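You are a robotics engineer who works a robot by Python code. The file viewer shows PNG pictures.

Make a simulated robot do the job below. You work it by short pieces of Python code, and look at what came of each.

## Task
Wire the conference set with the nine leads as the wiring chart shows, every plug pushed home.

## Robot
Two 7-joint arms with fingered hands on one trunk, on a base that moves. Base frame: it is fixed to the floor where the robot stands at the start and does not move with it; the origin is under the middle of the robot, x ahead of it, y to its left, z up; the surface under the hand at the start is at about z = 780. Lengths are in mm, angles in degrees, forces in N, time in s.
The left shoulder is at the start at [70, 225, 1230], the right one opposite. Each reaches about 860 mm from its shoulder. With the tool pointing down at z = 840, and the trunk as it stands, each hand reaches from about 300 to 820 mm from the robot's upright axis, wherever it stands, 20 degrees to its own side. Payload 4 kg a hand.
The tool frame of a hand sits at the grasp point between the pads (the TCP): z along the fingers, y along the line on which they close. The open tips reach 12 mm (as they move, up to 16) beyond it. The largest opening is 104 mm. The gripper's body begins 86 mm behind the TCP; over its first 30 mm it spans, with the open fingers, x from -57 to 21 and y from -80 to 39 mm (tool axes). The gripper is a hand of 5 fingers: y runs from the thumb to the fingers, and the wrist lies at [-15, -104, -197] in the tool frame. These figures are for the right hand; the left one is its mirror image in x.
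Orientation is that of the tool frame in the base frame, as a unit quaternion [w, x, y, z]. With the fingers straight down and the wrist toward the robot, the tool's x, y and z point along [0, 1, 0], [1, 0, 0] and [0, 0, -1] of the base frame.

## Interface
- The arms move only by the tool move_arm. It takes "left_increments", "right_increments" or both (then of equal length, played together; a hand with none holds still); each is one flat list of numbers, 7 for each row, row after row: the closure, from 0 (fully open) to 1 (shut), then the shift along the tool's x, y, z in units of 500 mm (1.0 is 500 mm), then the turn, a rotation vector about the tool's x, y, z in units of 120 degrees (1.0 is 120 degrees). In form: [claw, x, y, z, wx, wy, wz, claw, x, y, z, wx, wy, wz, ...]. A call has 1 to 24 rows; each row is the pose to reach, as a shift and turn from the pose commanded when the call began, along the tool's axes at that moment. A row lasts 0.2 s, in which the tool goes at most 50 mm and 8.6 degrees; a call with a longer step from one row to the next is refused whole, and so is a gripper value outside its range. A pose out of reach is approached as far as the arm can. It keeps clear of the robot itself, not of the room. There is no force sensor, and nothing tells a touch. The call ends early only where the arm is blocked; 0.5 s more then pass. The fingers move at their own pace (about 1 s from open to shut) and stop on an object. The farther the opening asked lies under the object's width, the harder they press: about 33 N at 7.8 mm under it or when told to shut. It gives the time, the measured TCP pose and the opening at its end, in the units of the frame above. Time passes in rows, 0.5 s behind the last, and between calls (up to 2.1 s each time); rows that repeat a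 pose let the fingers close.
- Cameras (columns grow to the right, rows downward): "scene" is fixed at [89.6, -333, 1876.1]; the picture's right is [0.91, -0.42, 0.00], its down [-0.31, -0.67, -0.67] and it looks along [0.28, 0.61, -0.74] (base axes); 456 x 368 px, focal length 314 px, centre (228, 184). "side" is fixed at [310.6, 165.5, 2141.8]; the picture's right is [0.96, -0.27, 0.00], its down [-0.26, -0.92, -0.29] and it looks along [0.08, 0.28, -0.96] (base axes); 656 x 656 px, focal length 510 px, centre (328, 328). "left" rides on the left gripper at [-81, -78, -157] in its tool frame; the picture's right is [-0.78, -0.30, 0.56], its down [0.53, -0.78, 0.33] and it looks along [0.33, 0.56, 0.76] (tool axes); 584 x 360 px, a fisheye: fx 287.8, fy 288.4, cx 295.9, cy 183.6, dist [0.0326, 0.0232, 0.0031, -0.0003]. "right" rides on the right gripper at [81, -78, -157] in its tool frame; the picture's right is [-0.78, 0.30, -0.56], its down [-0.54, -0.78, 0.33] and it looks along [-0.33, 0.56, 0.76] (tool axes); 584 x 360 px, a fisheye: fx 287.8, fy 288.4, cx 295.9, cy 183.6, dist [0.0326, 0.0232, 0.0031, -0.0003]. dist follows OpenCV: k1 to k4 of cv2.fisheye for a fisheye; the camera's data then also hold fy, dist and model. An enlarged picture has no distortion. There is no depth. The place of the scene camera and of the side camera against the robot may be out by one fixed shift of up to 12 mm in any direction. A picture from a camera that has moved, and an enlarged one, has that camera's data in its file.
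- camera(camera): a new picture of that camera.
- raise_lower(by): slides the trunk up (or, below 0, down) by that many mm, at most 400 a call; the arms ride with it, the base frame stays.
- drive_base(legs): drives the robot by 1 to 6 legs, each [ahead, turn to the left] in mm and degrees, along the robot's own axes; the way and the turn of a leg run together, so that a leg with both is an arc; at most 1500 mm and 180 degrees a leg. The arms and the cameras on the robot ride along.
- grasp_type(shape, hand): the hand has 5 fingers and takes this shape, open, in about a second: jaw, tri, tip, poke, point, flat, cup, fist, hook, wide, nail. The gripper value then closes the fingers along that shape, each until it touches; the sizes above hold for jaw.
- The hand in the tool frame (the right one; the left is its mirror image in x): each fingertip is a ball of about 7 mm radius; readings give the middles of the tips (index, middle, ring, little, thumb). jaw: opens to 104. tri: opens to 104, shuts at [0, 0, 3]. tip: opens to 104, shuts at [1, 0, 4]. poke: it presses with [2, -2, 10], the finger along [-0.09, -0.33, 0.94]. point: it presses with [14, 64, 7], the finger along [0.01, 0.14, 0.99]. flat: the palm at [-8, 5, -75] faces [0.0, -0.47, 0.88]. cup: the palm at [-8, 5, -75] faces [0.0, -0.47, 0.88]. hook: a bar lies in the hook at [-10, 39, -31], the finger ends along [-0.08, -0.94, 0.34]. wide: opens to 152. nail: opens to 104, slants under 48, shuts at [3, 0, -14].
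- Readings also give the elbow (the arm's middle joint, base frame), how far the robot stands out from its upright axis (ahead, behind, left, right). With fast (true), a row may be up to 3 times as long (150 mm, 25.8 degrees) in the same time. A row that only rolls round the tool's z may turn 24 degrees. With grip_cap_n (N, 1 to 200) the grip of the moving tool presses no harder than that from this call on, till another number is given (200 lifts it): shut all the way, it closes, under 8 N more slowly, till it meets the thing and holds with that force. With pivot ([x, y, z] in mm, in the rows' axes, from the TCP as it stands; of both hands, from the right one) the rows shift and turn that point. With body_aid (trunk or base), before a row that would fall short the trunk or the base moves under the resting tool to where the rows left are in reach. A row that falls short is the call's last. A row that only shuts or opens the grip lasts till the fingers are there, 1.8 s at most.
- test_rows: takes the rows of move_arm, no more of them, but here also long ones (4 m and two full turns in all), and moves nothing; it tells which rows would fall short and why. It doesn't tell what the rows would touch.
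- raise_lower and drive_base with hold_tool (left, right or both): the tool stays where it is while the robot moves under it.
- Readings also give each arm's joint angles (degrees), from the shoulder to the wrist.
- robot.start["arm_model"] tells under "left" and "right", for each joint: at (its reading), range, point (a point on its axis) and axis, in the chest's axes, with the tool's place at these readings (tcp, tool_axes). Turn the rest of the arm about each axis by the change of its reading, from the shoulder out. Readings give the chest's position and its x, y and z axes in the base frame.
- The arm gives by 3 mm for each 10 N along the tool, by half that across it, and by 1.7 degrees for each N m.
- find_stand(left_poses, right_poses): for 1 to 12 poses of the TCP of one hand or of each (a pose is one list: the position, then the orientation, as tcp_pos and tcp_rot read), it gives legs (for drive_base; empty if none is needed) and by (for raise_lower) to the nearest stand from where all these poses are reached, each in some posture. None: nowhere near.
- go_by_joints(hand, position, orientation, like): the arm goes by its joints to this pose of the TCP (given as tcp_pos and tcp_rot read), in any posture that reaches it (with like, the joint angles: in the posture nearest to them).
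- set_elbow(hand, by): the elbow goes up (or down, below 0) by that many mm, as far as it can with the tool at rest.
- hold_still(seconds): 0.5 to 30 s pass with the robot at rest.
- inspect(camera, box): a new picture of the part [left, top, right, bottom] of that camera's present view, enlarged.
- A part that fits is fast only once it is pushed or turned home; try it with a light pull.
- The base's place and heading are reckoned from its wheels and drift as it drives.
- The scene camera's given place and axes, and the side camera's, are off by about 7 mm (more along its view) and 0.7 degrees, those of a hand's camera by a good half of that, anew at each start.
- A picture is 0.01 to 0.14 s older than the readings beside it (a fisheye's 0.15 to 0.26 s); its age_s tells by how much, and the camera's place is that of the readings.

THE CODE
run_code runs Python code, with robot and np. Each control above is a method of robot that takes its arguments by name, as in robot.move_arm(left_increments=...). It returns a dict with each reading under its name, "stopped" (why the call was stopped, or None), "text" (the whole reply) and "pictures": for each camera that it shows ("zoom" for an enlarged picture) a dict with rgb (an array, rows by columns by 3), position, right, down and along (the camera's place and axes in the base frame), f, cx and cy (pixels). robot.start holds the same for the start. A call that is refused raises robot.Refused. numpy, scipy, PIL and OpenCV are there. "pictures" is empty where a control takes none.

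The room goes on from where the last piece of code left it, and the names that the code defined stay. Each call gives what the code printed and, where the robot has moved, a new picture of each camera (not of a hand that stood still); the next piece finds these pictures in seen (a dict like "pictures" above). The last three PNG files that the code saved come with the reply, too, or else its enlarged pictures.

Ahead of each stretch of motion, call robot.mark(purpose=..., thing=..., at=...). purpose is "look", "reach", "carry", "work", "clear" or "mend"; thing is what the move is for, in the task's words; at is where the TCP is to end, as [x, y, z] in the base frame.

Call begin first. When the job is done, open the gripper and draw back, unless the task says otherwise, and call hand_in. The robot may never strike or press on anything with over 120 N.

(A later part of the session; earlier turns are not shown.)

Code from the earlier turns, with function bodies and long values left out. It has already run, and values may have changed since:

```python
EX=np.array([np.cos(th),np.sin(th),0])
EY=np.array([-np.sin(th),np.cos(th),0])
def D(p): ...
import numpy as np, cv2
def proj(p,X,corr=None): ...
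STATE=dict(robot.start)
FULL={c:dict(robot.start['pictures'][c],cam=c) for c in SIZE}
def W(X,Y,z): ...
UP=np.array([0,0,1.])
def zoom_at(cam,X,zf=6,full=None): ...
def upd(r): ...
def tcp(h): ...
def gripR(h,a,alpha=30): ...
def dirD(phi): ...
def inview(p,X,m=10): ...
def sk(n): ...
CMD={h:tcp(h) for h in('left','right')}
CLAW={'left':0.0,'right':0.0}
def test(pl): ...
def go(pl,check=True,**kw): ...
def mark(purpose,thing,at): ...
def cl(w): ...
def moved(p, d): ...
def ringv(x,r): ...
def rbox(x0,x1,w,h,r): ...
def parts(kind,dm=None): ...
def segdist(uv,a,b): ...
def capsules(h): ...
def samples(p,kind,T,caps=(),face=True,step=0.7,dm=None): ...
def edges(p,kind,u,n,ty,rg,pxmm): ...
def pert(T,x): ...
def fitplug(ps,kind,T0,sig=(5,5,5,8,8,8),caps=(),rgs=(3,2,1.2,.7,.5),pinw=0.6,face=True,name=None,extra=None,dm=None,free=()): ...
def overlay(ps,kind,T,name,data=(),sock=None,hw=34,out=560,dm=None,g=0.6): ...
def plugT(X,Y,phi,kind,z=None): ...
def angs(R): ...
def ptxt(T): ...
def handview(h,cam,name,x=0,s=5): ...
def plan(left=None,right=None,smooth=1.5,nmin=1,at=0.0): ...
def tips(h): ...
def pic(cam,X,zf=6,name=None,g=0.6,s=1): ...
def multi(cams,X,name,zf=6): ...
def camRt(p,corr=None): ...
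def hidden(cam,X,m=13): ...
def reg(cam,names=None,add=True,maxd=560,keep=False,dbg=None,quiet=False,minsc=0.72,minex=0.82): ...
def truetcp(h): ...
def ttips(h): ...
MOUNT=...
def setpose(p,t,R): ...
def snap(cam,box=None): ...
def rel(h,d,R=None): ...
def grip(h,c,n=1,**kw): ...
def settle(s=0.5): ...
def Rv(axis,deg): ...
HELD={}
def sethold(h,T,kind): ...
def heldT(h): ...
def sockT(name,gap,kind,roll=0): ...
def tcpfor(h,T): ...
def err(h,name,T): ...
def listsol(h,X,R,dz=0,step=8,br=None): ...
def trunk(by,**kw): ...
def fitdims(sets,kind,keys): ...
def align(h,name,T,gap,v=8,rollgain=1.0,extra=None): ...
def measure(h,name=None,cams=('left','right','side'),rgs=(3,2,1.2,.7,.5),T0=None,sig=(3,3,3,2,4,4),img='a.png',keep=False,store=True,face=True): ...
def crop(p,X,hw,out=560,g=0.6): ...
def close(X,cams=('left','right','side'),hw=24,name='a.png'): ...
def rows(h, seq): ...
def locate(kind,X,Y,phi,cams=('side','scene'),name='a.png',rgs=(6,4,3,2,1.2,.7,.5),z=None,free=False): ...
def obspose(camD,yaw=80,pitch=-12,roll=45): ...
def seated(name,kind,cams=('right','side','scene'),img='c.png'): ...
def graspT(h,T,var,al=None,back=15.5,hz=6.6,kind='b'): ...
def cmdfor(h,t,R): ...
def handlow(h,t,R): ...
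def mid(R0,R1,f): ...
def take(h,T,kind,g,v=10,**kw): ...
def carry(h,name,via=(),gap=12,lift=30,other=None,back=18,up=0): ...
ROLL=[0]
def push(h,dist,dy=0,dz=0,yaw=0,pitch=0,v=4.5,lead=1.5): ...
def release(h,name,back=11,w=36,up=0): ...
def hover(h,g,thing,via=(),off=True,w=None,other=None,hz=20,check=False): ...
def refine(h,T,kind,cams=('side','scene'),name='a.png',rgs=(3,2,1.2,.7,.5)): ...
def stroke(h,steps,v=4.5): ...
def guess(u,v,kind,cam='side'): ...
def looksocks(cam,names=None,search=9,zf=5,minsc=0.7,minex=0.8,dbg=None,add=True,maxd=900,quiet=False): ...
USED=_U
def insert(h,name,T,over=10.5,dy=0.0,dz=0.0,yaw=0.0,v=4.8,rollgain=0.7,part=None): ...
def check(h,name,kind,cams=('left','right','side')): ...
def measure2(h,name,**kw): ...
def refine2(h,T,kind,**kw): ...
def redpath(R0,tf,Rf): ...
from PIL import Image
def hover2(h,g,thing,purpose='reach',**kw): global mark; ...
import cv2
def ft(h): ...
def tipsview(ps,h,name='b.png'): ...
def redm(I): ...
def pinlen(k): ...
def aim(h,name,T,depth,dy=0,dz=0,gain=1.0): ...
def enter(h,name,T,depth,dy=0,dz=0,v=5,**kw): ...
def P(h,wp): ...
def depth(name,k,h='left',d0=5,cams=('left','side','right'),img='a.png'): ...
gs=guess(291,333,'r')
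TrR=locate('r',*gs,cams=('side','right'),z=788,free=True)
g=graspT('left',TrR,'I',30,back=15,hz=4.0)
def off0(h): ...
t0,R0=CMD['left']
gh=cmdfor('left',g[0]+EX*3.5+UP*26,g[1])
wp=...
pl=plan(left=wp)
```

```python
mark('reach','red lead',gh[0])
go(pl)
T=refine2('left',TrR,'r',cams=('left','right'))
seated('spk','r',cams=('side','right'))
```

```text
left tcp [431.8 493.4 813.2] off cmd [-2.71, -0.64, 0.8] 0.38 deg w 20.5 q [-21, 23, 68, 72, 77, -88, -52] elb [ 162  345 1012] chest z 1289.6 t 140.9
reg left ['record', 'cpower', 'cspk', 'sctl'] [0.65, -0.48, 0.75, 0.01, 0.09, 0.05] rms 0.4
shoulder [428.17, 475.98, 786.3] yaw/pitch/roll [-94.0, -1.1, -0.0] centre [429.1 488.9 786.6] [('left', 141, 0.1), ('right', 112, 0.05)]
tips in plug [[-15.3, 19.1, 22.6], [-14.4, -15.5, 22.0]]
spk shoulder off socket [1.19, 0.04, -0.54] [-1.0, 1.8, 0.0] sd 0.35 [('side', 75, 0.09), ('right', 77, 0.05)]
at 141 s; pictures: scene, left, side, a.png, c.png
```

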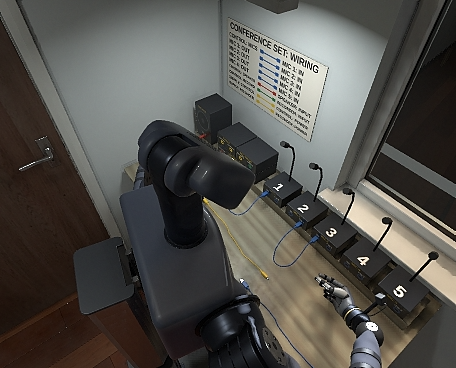

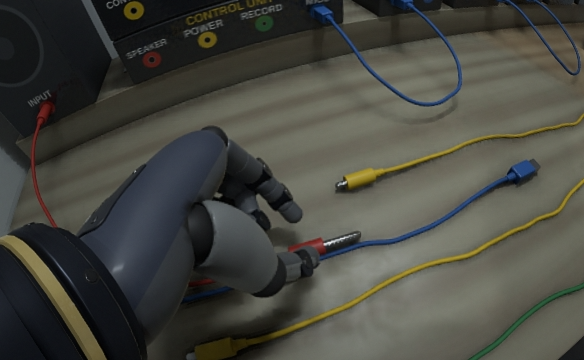

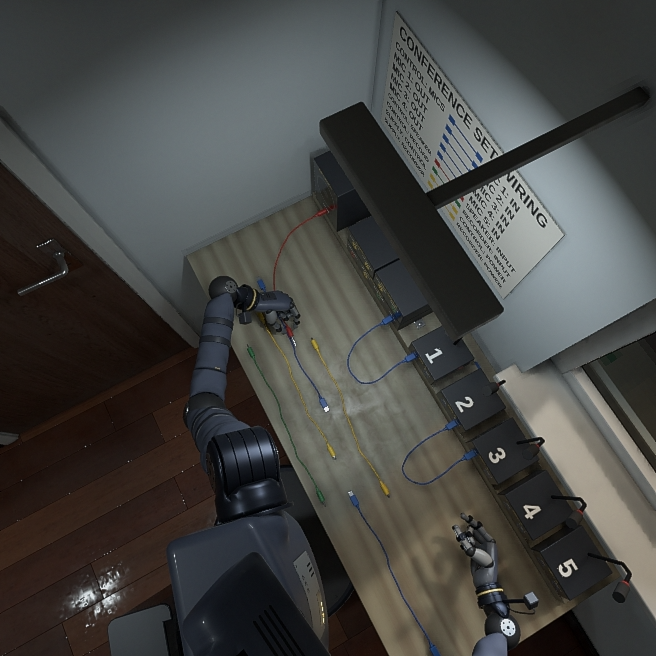

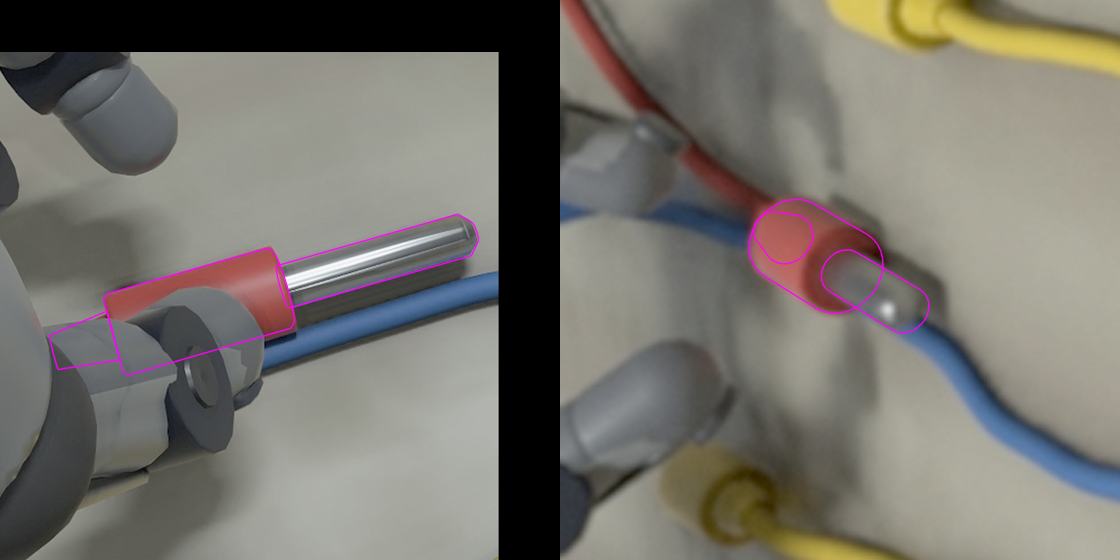

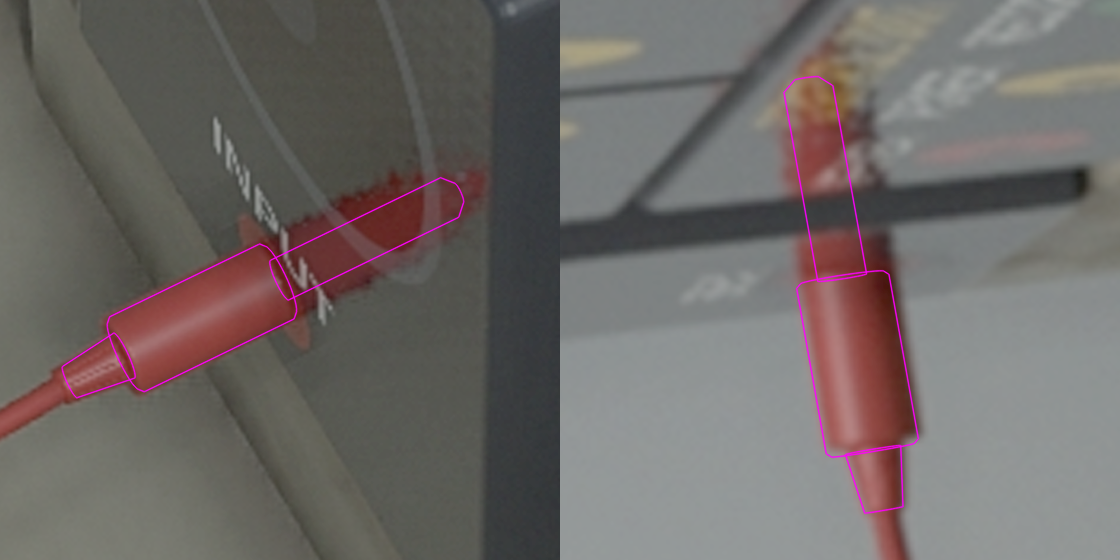

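```python
t0,R0=CMD['left'];c=CLAW['left'];ly=T[1][:,1];ly=ly-UP*ly[2]
seq=[(0,-7),(0.5,-14),(2.5,-17),(7,-17.3),(12,-17.8),(15.5,-20),(16,-23),(16,-24)]
wp=[(t0+ly*a+UP*z,R0,c) for a,z in seq]
wp+=[(wp[-1][0],R0,c),(wp[-1][0],R0,1.0)]
mark('reach','red lead',wp[-1][0])
go(P('left',wp),grip_cap_n=22)
settle();print(ft('left'))
def held(h,kind,T0,cams=('left','right','side'),sig=(3,3,3,10,10,15),img='a.png'):
    for c in cams: FULL[c]=snap(c)
    c0=T0[0]-T0[1][:,0]*8
    ps=[zoom_at(c,c0) for c in cams if inview(FULL[c],c0,4)]
    for p in ps: p['sn']=0.5 if p['cam'] in MOUNT else 0.2
    Tq,sd,info=fitplug(ps,kind,T0,sig=sig,face=False,caps=capsules('left')+capsules('right'),rgs=(6,4,3,2,1.2,.7,.5))
    print(ptxt(Tq),sd,info)
    print('tips in plug',[np.round(Tq[1].T@(x-Tq[0]),1).tolist() for x in ttips(h)])
    overlay(ps,kind,Tq,img);return Tq
tp=np.array(ttips('left'));m=tp.mean(0)
T0=(T[0]+ly*((m-T[0])@ly),T[1])
Tq=held('left','r',T0)
```

```text
left tcp [447.7 492.8 795.3] off cmd [-2.81, -0.13, 6.9] 0.31 deg w 0.0 q [-18, 25, 66, 66, 75, -85, -54] elb [ 181  350 1011] chest z 1289.0 t 145.1
(array([-3.8, -1.3,  2.6]), array([  0.2, -19.7,   3.5]), 18.9, 0.0)
shoulder [436.32, 472.97, 787.73] yaw/pitch/roll [-102.7, -0.7, -0.1] [0.3 0.2 0.5 0.  0.4 0.2] [('left', 111, 0.1), ('right', 112, 0.1), ('side', 156, 0.09)]
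tips in plug [[-15.4, 7.6, 7.5], [-15.0, -10.9, 3.8]]
at 146 s; pictures: scene, left, side, a.png
```

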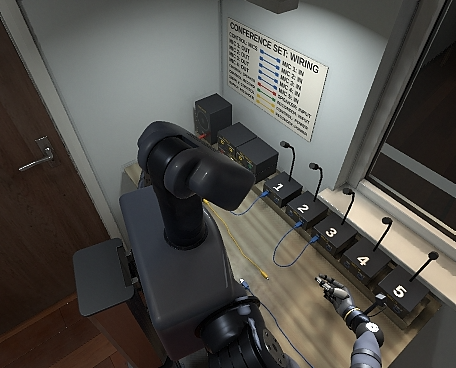

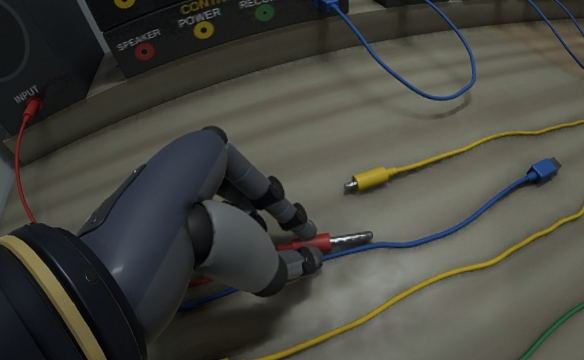

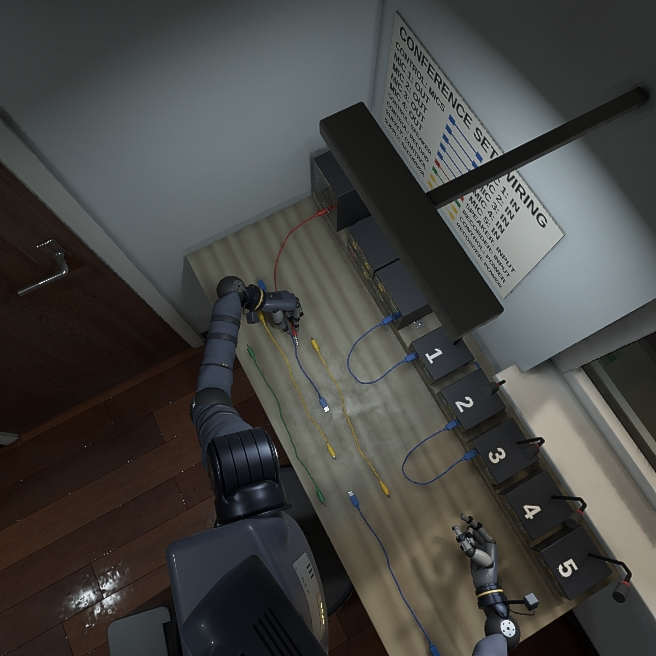

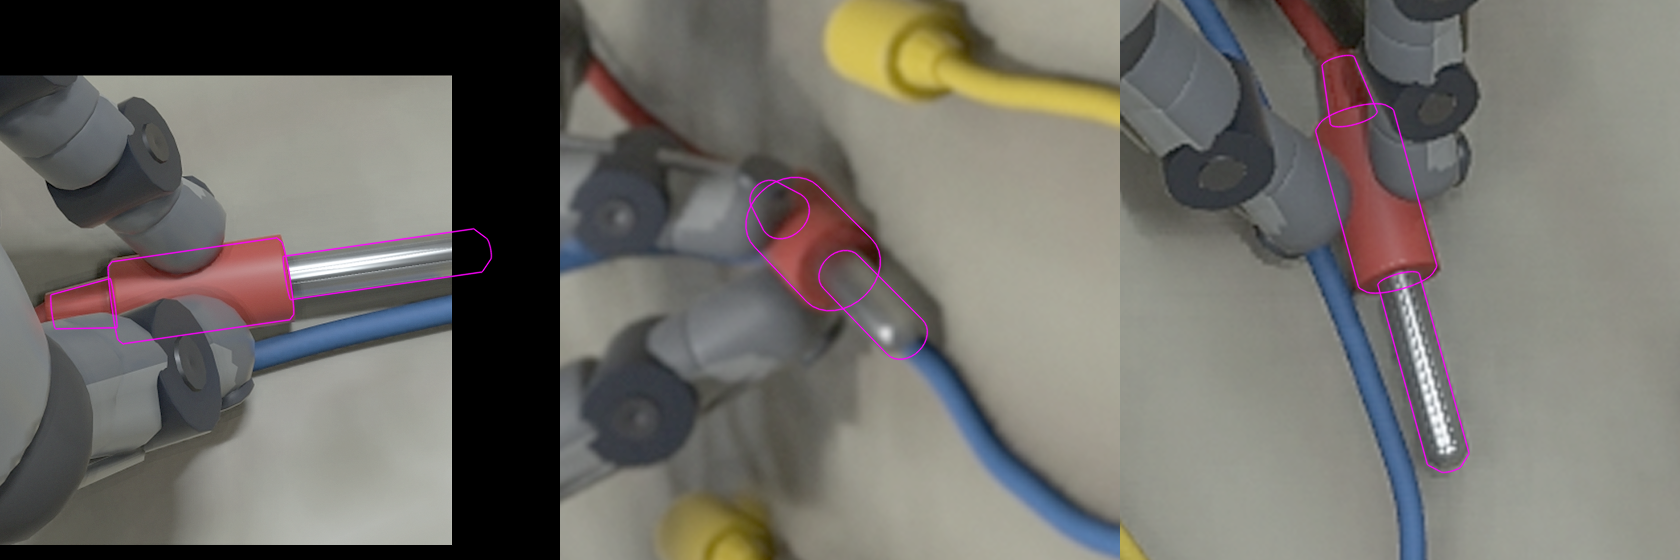

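```python
t0,R0=CMD['left']
Rn=Rv(UP,-6)@R0
wp=[(t0+UP*3,R0,cl(24)),(t0+UP*3.5-ly*3,R0,cl(38)),(t0+UP*3.5-ly*9,R0,cl(38)),(t0+UP*4-ly*15,R0,cl(38)),(t0+UP*11-ly*16,mid(R0,Rn,.3),cl(38)),(t0+UP*17-ly*13,mid(R0,Rn,.7),cl(24)),(t0+UP*18-ly*9,Rn,cl(20)),(t0+UP*18-ly*8.5,Rn,cl(20))]
mark('mend','red lead',wp[-1][0])
go(P('left',wp))
T=refine2('left',Tq,'r',cams=('left','right','side'))
```

```text
left tcp [439.1 492.4 806.9] off cmd [-2.94, -1.14, 0.5] 0.44 deg w 20.0 q [-19, 27, 65, 66, 77, -90, -57] elb [ 173  361 1016] chest z 1289.4 t 147.7
reg left ['record', 'cpower', 'cspk', 'sctl'] [0.96, -0.62, 0.85, -0.06, 0.04, 0.21] rms 0.6
shoulder [433.69, 478.86, 787.07] yaw/pitch/roll [-87.8, -0.4, 0.1] centre [433.2 491.8 787.2] [('right', 31, 0.06)]
tips in plug [[-8.0, 21.8, 16.0], [-13.4, -11.7, 16.1]]
at 148 s; pictures: scene, left, side, a.png
```

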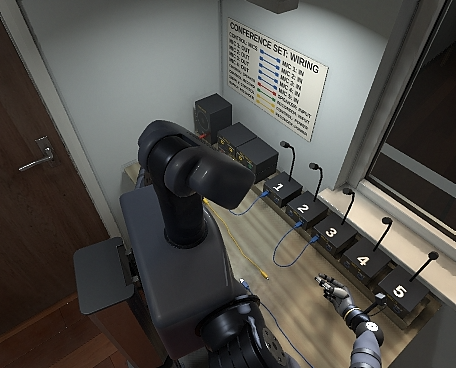

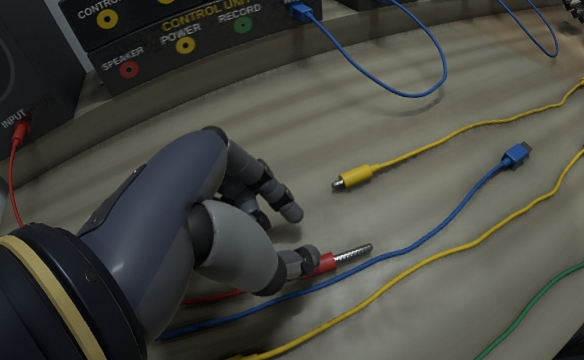

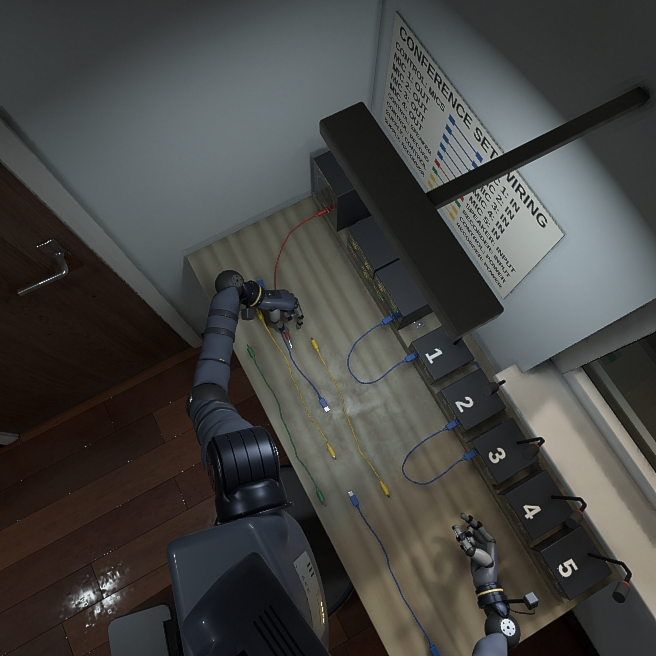

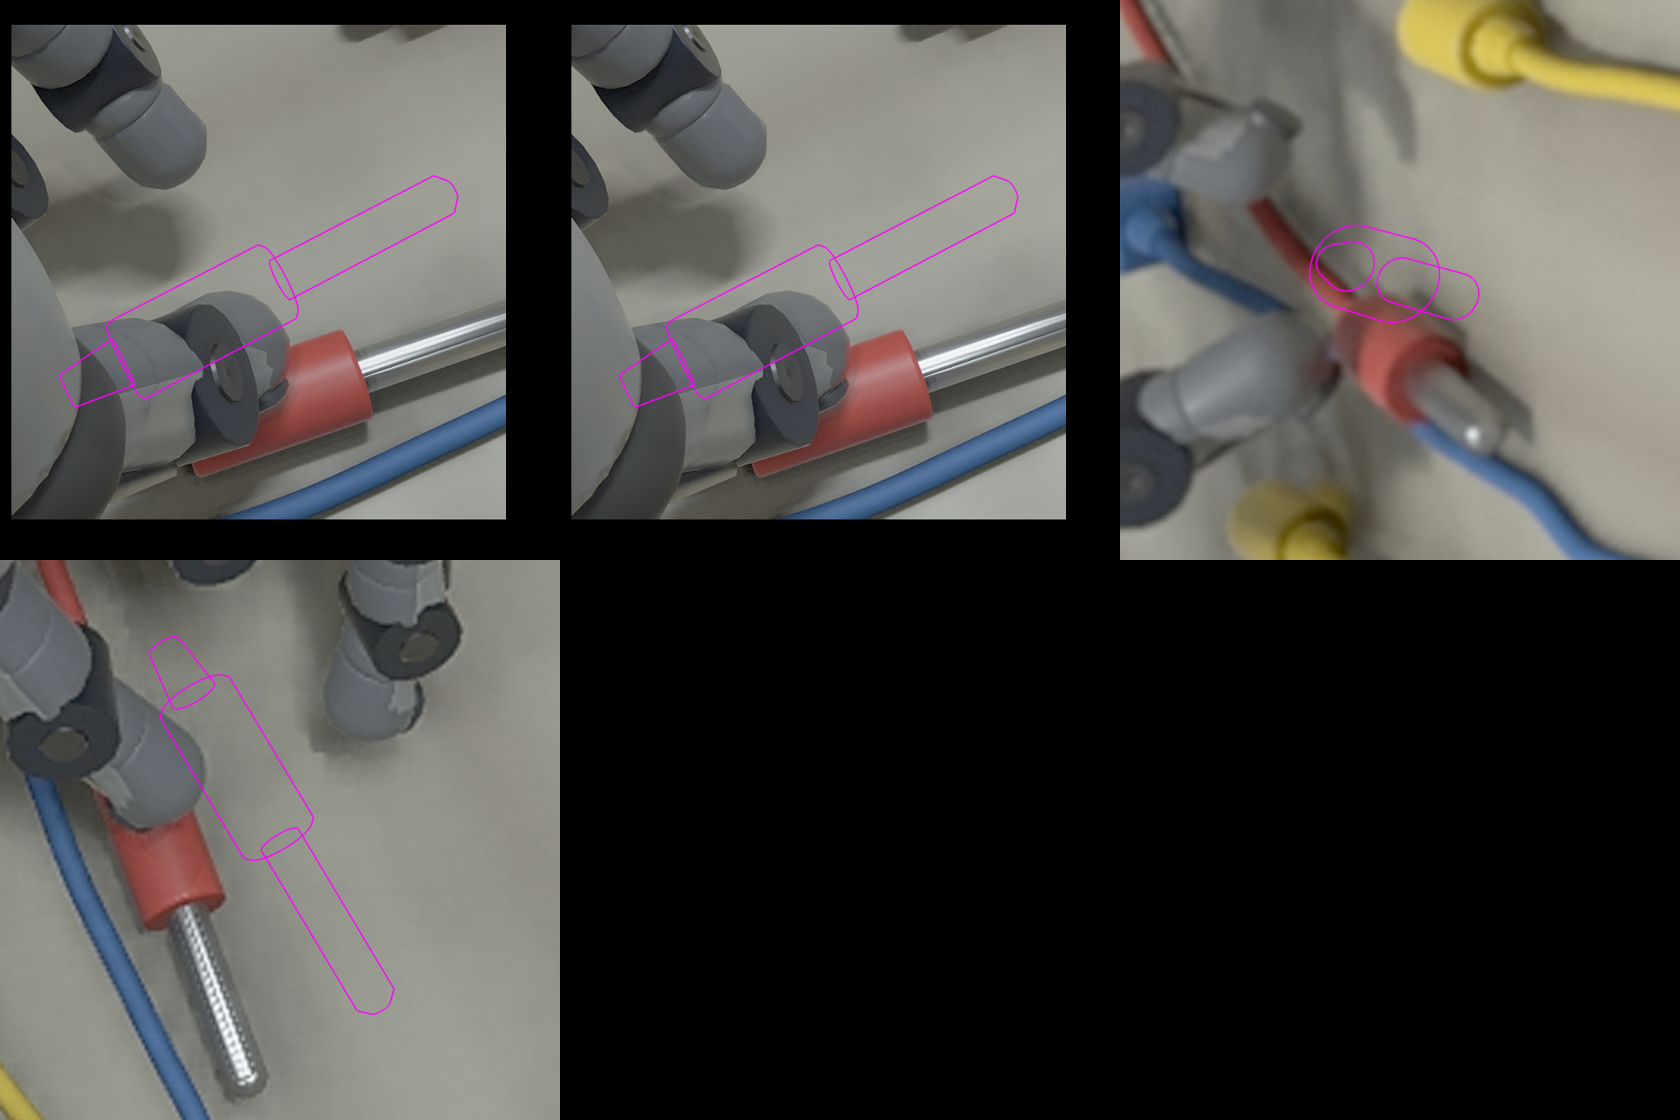

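```python
T=held('left','r',plugT(420.5,483,-97,'r',787),sig=(5,5,1,2,2,15))
print(ft('left'))
```

```text
shoulder [416.67, 476.04, 785.82] yaw/pitch/roll [-97.1, -0.1, -0.0] [0.3 0.2 0.4 0.  0.3 0.2] [('left', 156, 0.09), ('right', 119, 0.07), ('side', 154, 0.15)]
tips in plug [[-16.2, 36.8, 17.3], [-16.2, 2.8, 17.4]]
(array([ 0.5, 15.9,  4.2]), array([ -0.7, -18. ,   2.9]), 33.9, 16.8)
at 148 s; pictures: a.png
```

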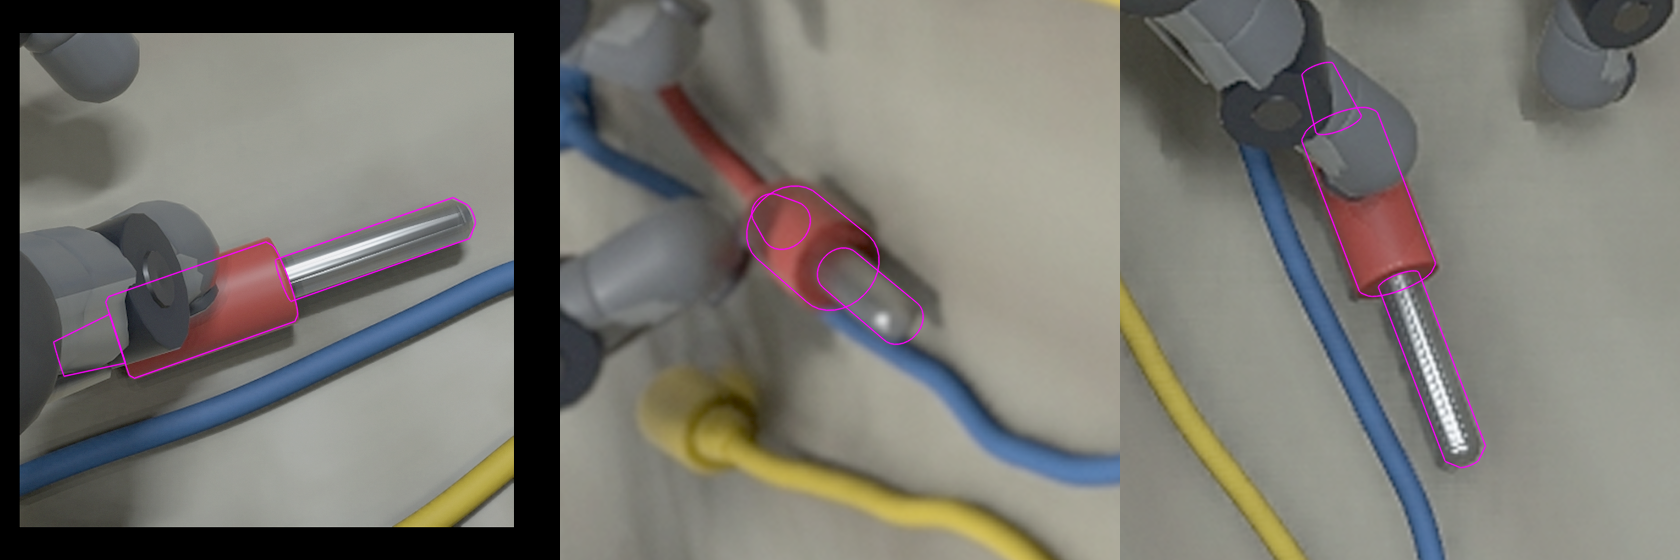

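```python
t0,R0=CMD['left'];ly=T[1][:,1];ly=ly-UP*ly[2];lx=T[1][:,0]
seq=[(-2,-1,46),(-3.5,-3,46),(-3.5,-10.7,46),(-3.5,-10.8,46),(-3.5,-10.8,36),(-3.5,-10.8,26),(-3.5,-11.5,18),(-3.5,-15.5,18),(-3.5,-16.2,18),(-3.5,-16.2,18)]
wp=[(t0+ly*a+UP*z+lx*0.5,R0,cl(w)) for a,z,w in seq]
wp+=[(wp[-1][0],R0,1.0)]
mark('mend','red lead',wp[-1][0])
go(P('left',wp),grip_cap_n=20)
settle();print(ft('left'))
m=np.array(ttips('left')).mean(0)
Tq=held('left','r',(T[0]+ly*((m-T[0])@ly),T[1]))
```

```text
left tcp [435.1 492.6 792.3] off cmd [-3.36, -0.9, 2.1] 0.51 deg w 7.2 q [-19, 27, 65, 63, 77, -89, -59] elb [ 181  361 1017] chest z 1289.4 t 152.9
(array([-2.6,  8.8,  4. ]), array([ -1.3, -10.7,   2.5]), 19.6, 5.8)
shoulder [431.53, 473.02, 786.02] yaw/pitch/roll [-98.1, -1.5, -0.0] [0.3 0.2 0.5 0.  0.4 0.2] [('left', 118, 0.07), ('right', 100, 0.08), ('side', 156, 0.09)]
tips in plug [[-14.3, 10.3, 4.2], [-16.0, -9.2, 3.8]]
at 153 s; pictures: scene, left, side, a.png
```

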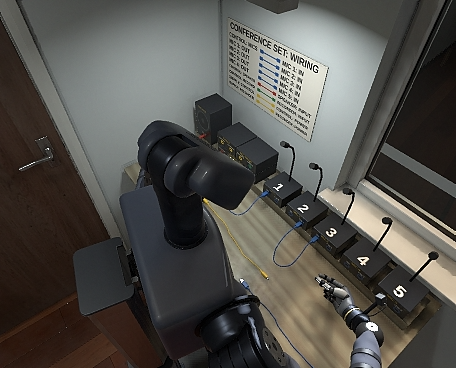

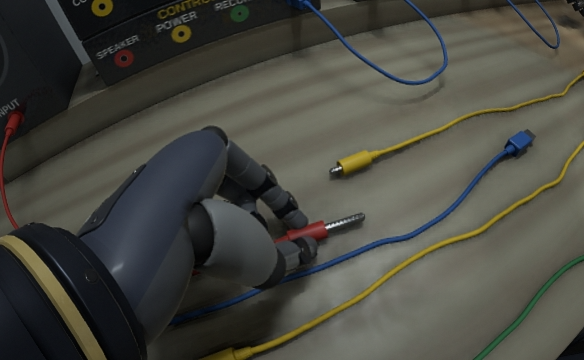

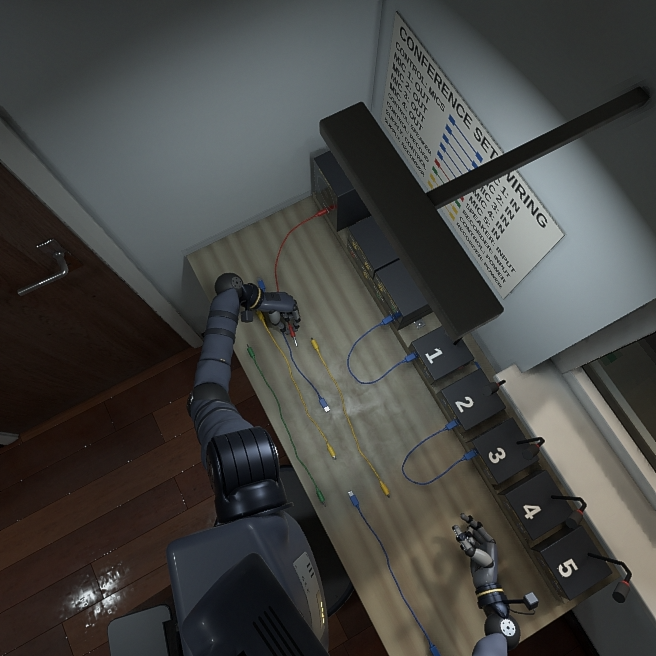

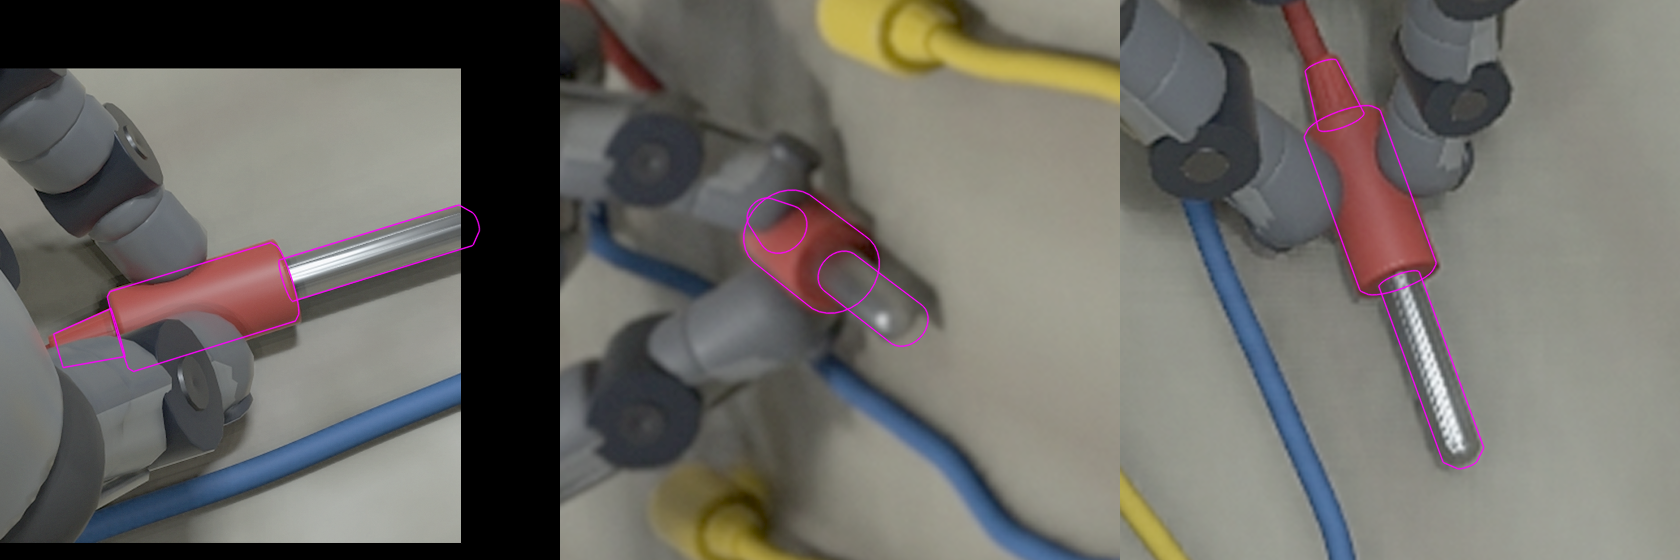

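```python
ROLL[0]=0
sethold('left',Tq,'r')
def cmd0(h,t,R,off):
    return t-off,R
OFF=truetcp('left')[0]-CMD['left'][0]-UP*1.6
Ts=sockT('cspk',10,'r',0);tt=tcpfor('left',Ts);tg=cmdfor('left',*tt);tg=(tg[0]+UP*1.6,tg[1]);t0,R0=CMD['left']
print(D(tg[0]),handlow('left',*tg))
wp=[(t0+UP*28+EX*3,R0,None,14),(W(490,525,860),mid(R0,tg[1],.4)),(W(560,575,865),mid(R0,tg[1],.82)),(tg[0]-EX*18,mid(R0,tg[1],.98)),(*tg,None,14)]
pl=plan(left=wp);print(len(pl['left'][0]),test(pl))
mark('carry','red lead',tg[0])
if go(pl,grip_cap_n=15):
    print(ft('left'))
    T,ps=measure2('left','cspk')
```

```text
[623.1 588.5 858.5] {'cam': [609, 495, 1044], 'wrist': [508, 475, 1013], 'idxPIP': [610, 623, 889], 'littleDIP': [566, 587, 870]}
18 True
left tcp [619.7 586.8 858.9] off cmd [-3.49, -1.73, 0.43] 0.30 deg w 0.0 q [20, 6, 72, 87, -14, -50, 38] elb [355 204 990] chest z 1289.3 t 157.5
(array([-2.8,  3.4,  4.3]), array([ 3.8, -3.5,  1.3]), 10.0, 0.0)
left 4 [-0.12, -1.06, 1.24, 0.08, -0.03, 0.06] | right 4 [0.71, -0.1, 1.0, -0.03, 0.15, -0.01] | 
tip off socket (X,Y,z) [-10.26, 2.97, -1.0]  yaw/pitch/roll [0.3, -0.3, -0.1] sd [3.0, 1.6, 1.7, 0.0, 3.5, 3.6] [('left', 1, 0.01), ('right', 2, 0.06)] [[-0.0, 0.0, 0.0], [-0.0, -0.0, -0.0], [0.0, 0.0, 0.0]]
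moved in hand [-0.0, 0.2, -0.5] [-0.0, 0.4, 0.1] tips in plug [[-13.9, 4.7, 4.1], [-20.6, -1.5, 2.3]]
at 160 s; pictures: scene, left, side, a.png
```

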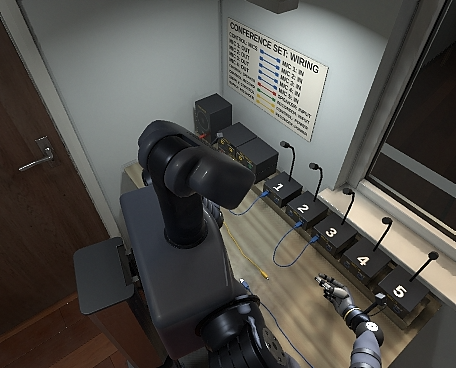

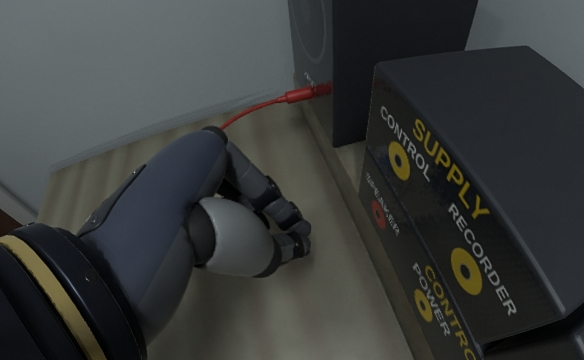

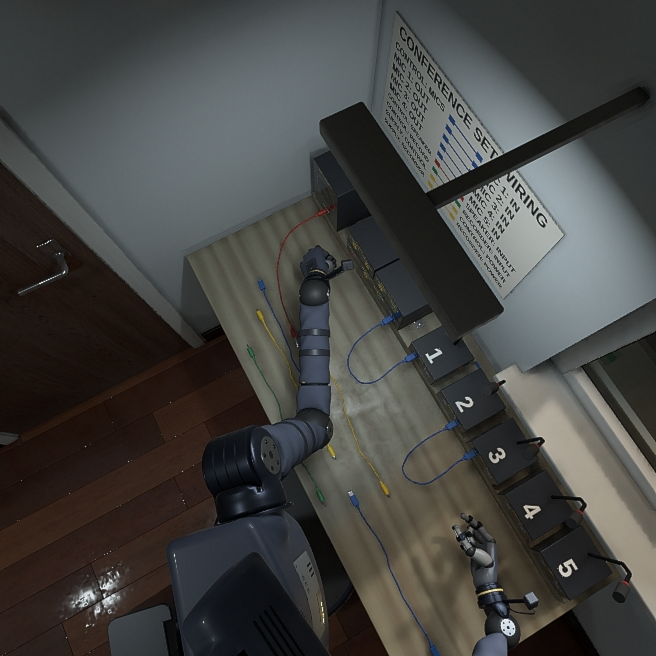

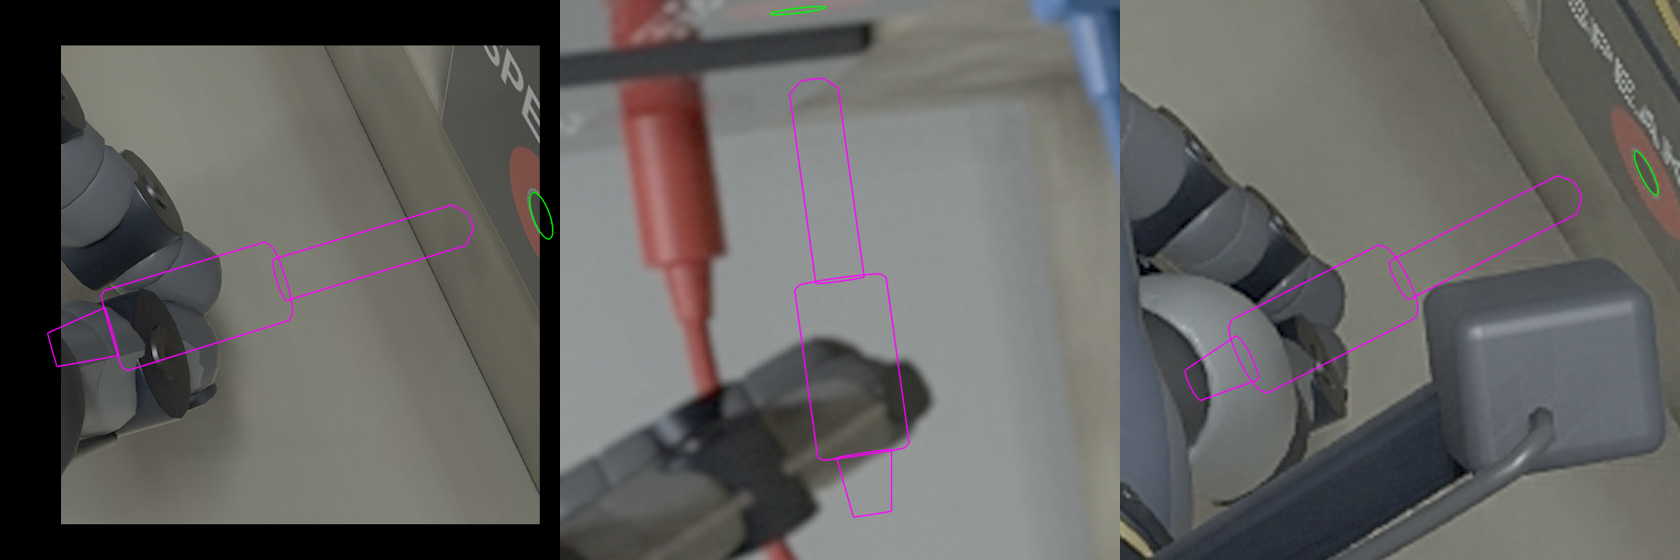

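```python
HELD.pop('left',None)
FULL['right']=snap('right');FULL['side']=snap('side')
T=held('left','r',plugT(433,487,-98,'r',786.3),cams=('right','side'),sig=(6,6,0.7,2,2,15))
t0,R0=CMD['left']
for al in (0,10,20):
    Rn=gripR('left',dirD(angs(T[1])[0]),al);tn=T[0]-T[1][:,0]*20+UP*28
    pl=plan(left=[(W(540,550,880),mid(R0,Rn,.35)),(tn+UP*25,mid(R0,Rn,.9)),(tn,Rn,None,14)])
    print(al,len(pl['left'][0]),test(pl),handlow('left',tn,Rn))
print([ (j['range']) for j in robot.start['arm_model']['left']['joints']] if 'joints' in robot.start['arm_model']['left'] else robot.start['arm_model']['left'].keys())
```

```text
shoulder [433.04, 469.3, 785.83] yaw/pitch/roll [-99.4, 0.2, 0.0] [0.3 0.2 0.4 0.  0.4 0.2] [('right', 113, 0.05), ('side', 194, 0.07)]
tips in plug [[-152.3, 168.7, 71.3], [-145.0, 163.2, 69.5]]
0 16 True {'cam': [339, 417, 983], 'wrist': [336, 520, 1010], 'idxPIP': [471, 478, 844], 'littleDIP': [443, 530, 853]}
10 16 True {'cam': [344, 448, 996], 'wrist': [341, 554, 1005], 'idxPIP': [472, 483, 845], 'littleDIP': [444, 536, 845]}
20 16 True {'cam': [349, 480, 1002], 'wrist': [347, 586, 993], 'idxPIP': [473, 488, 844], 'littleDIP': [445, 541, 836]}
dict_keys(['at', 'range', 'point', 'axis', 'slides', 'tcp', 'tool_axes'])
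at 160 s; pictures: scene, side, a.png
```

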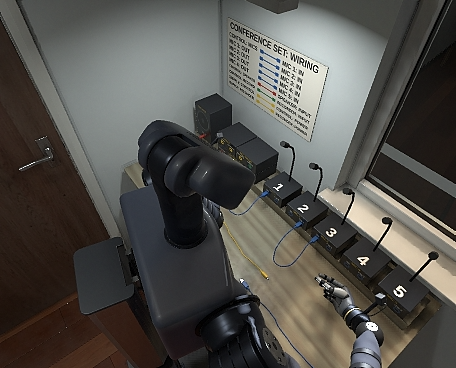

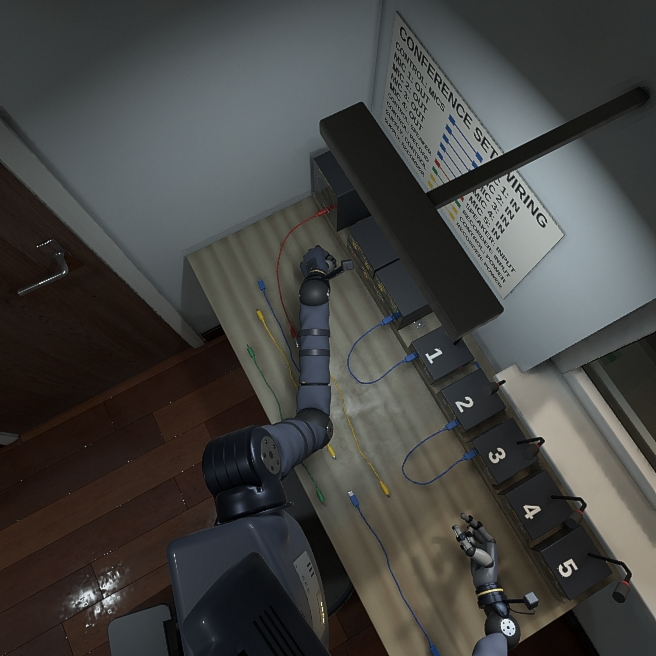

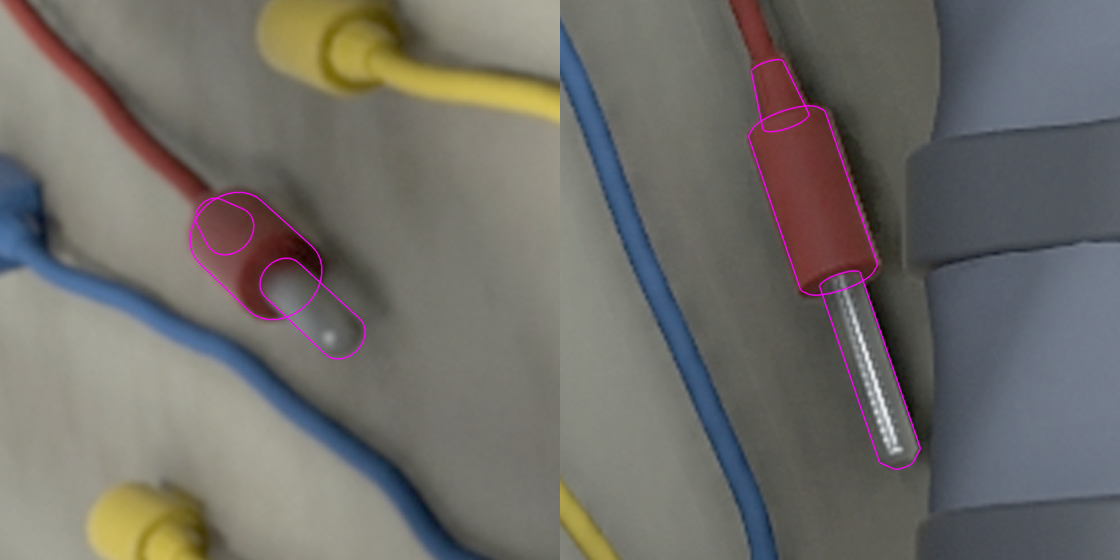

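```python
Rn=gripR('left',dirD(angs(T[1])[0]),8);tn=T[0]-T[1][:,0]*19+UP*22
tg=cmdfor('left',tn,Rn)
mark('mend','red lead',tg[0])
r=robot.grasp_type(shape='nail',hand='left');upd(r);CLAW['left']=0.0
print(ft('left'))
t0,R0=CMD['left']
pl=plan(left=[(W(540,550,880),mid(R0,Rn,.35),cl(60)),(tg[0]+UP*25,mid(R0,Rn,.9),cl(24)),(*tg,cl(24),14)])
go(pl);settle()
print(STATE['left_fingertips'],ft('left'))
T=held('left','r',T,sig=(3,3,0.7,2,2,15))
ps=[zoom_at(c,T[0]-T[1][:,0]*15+UP*12) for c in ('left','right')];tipsview(ps,'left')
```

```text
(array([-0.3, 56. ,  2.7]), array([  0.3, -55.7,   2.6]), 111.7, 92.1)
left tcp [436.1 486.7 807.1] off cmd [-3.34, -1.23, -0.54] 0.17 deg w 23.6 q [-30, 19, 59, 90, 69, -73, -53] elb [ 113  333 1019] chest z 1289.0 t 164.3
[[-2.6, 19.6, -13.3], [8.7, -3.9, -47.1], [25.3, -7.9, -55.0], [37.2, -7.1, -61.5], [-1.8, -19.8, -14.6]] (array([ -2.6,  19.6, -13.3]), array([ -1.8, -19.8, -14.6]), 39.4, 23.6)
shoulder [432.91, 469.14, 786.13] yaw/pitch/roll [-100.3, -0.8, -0.0] [0.3 0.2 0.4 0.  0.3 0.2] [('left', 177, 0.14), ('right', 124, 0.03), ('side', 197, 0.08)]
tips in plug [[-17.8, 21.5, 34.0], [-18.1, -17.9, 35.2]]
at 165 s; pictures: scene, left, side, a.png, b.png
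```

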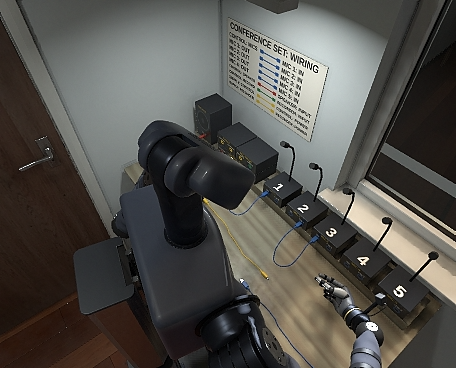

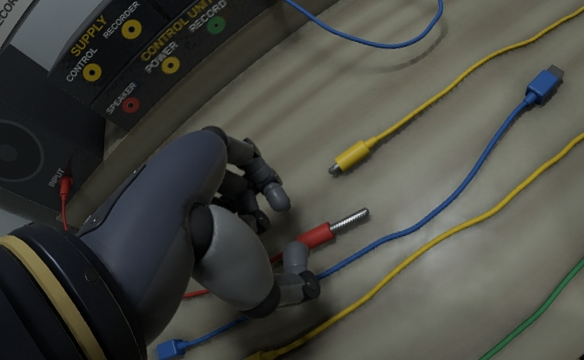

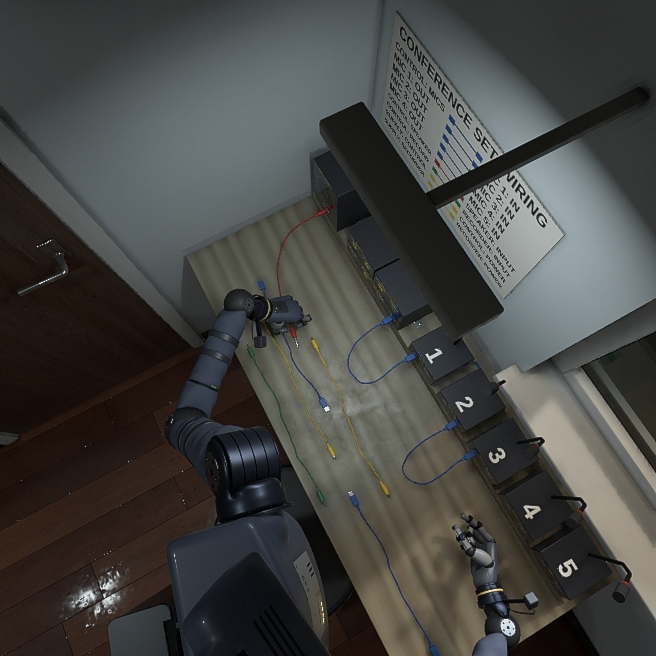

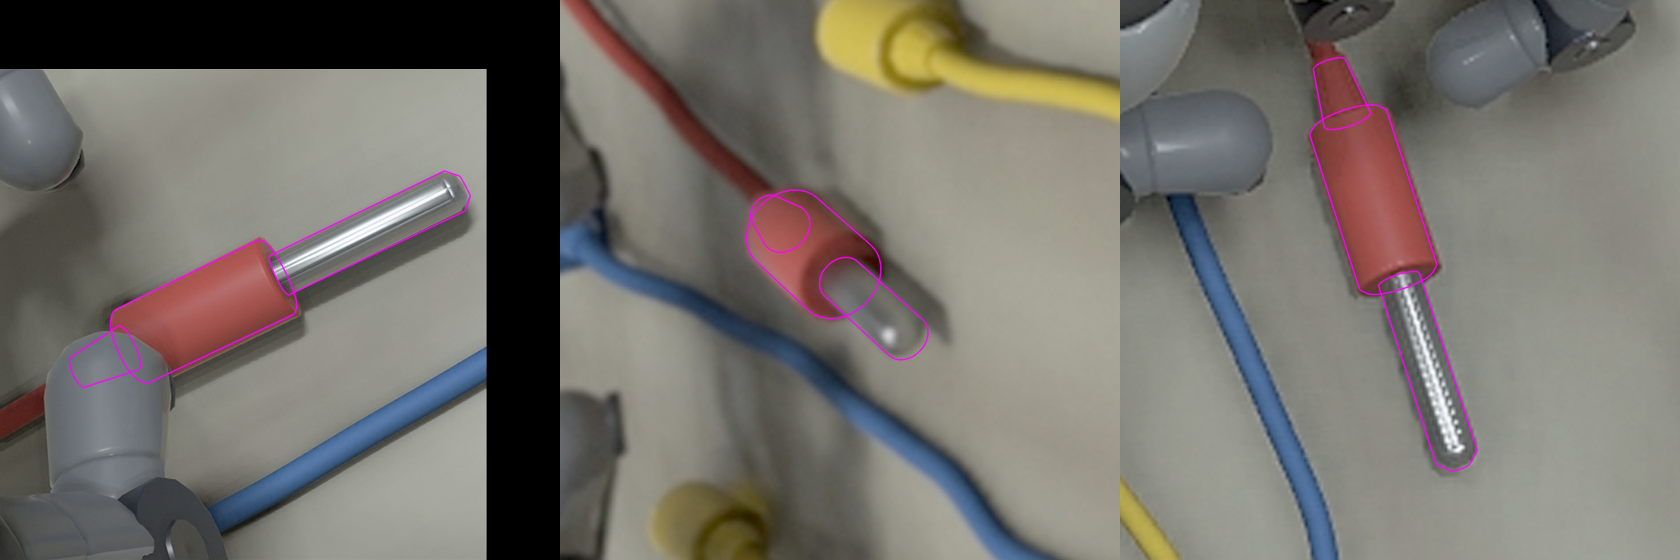

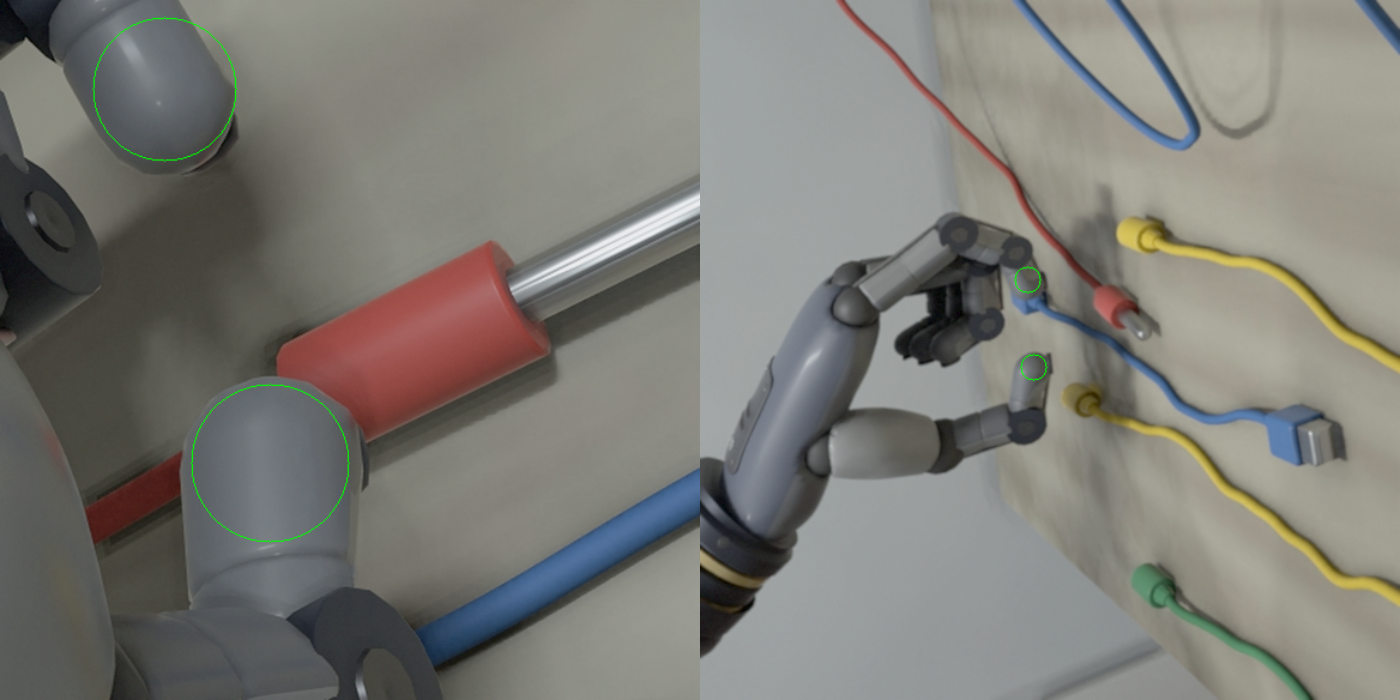

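```python
tp=ttips('left');m=np.mean(tp,0)
p=zoom_at('right',m)
a=T[1][:,0];ly=np.cross(UP,a)
s=10;n=900
uu,vv=np.meshgrid((np.arange(n)-n/2)/s,(np.arange(600)-300)/s)
Pn=m+uu[...,None]*ly-vv[...,None]*UP
uv=np.asarray(proj(p,Pn.reshape(-1,3))).reshape(600,n,2).astype('float32')
im=cv2.remap(np.asarray(p['rgb']).astype('uint8'),uv[...,0],uv[...,1],cv2.INTER_CUBIC)
im=((im/255.)**0.6*255).astype('uint8').copy()
for x in tp:
    d=x-m;cv2.circle(im,(int(n/2+s*d@ly),int(300-s*d[2])),7*s,(0,255,0),1)
for k in range(-20,21,5): cv2.line(im,(0,300+k*s),(15,300+k*s),(255,0,0),1)
Image.fromarray(im).save('b.png')
```

```text
at 165 s; pictures: b.png
```

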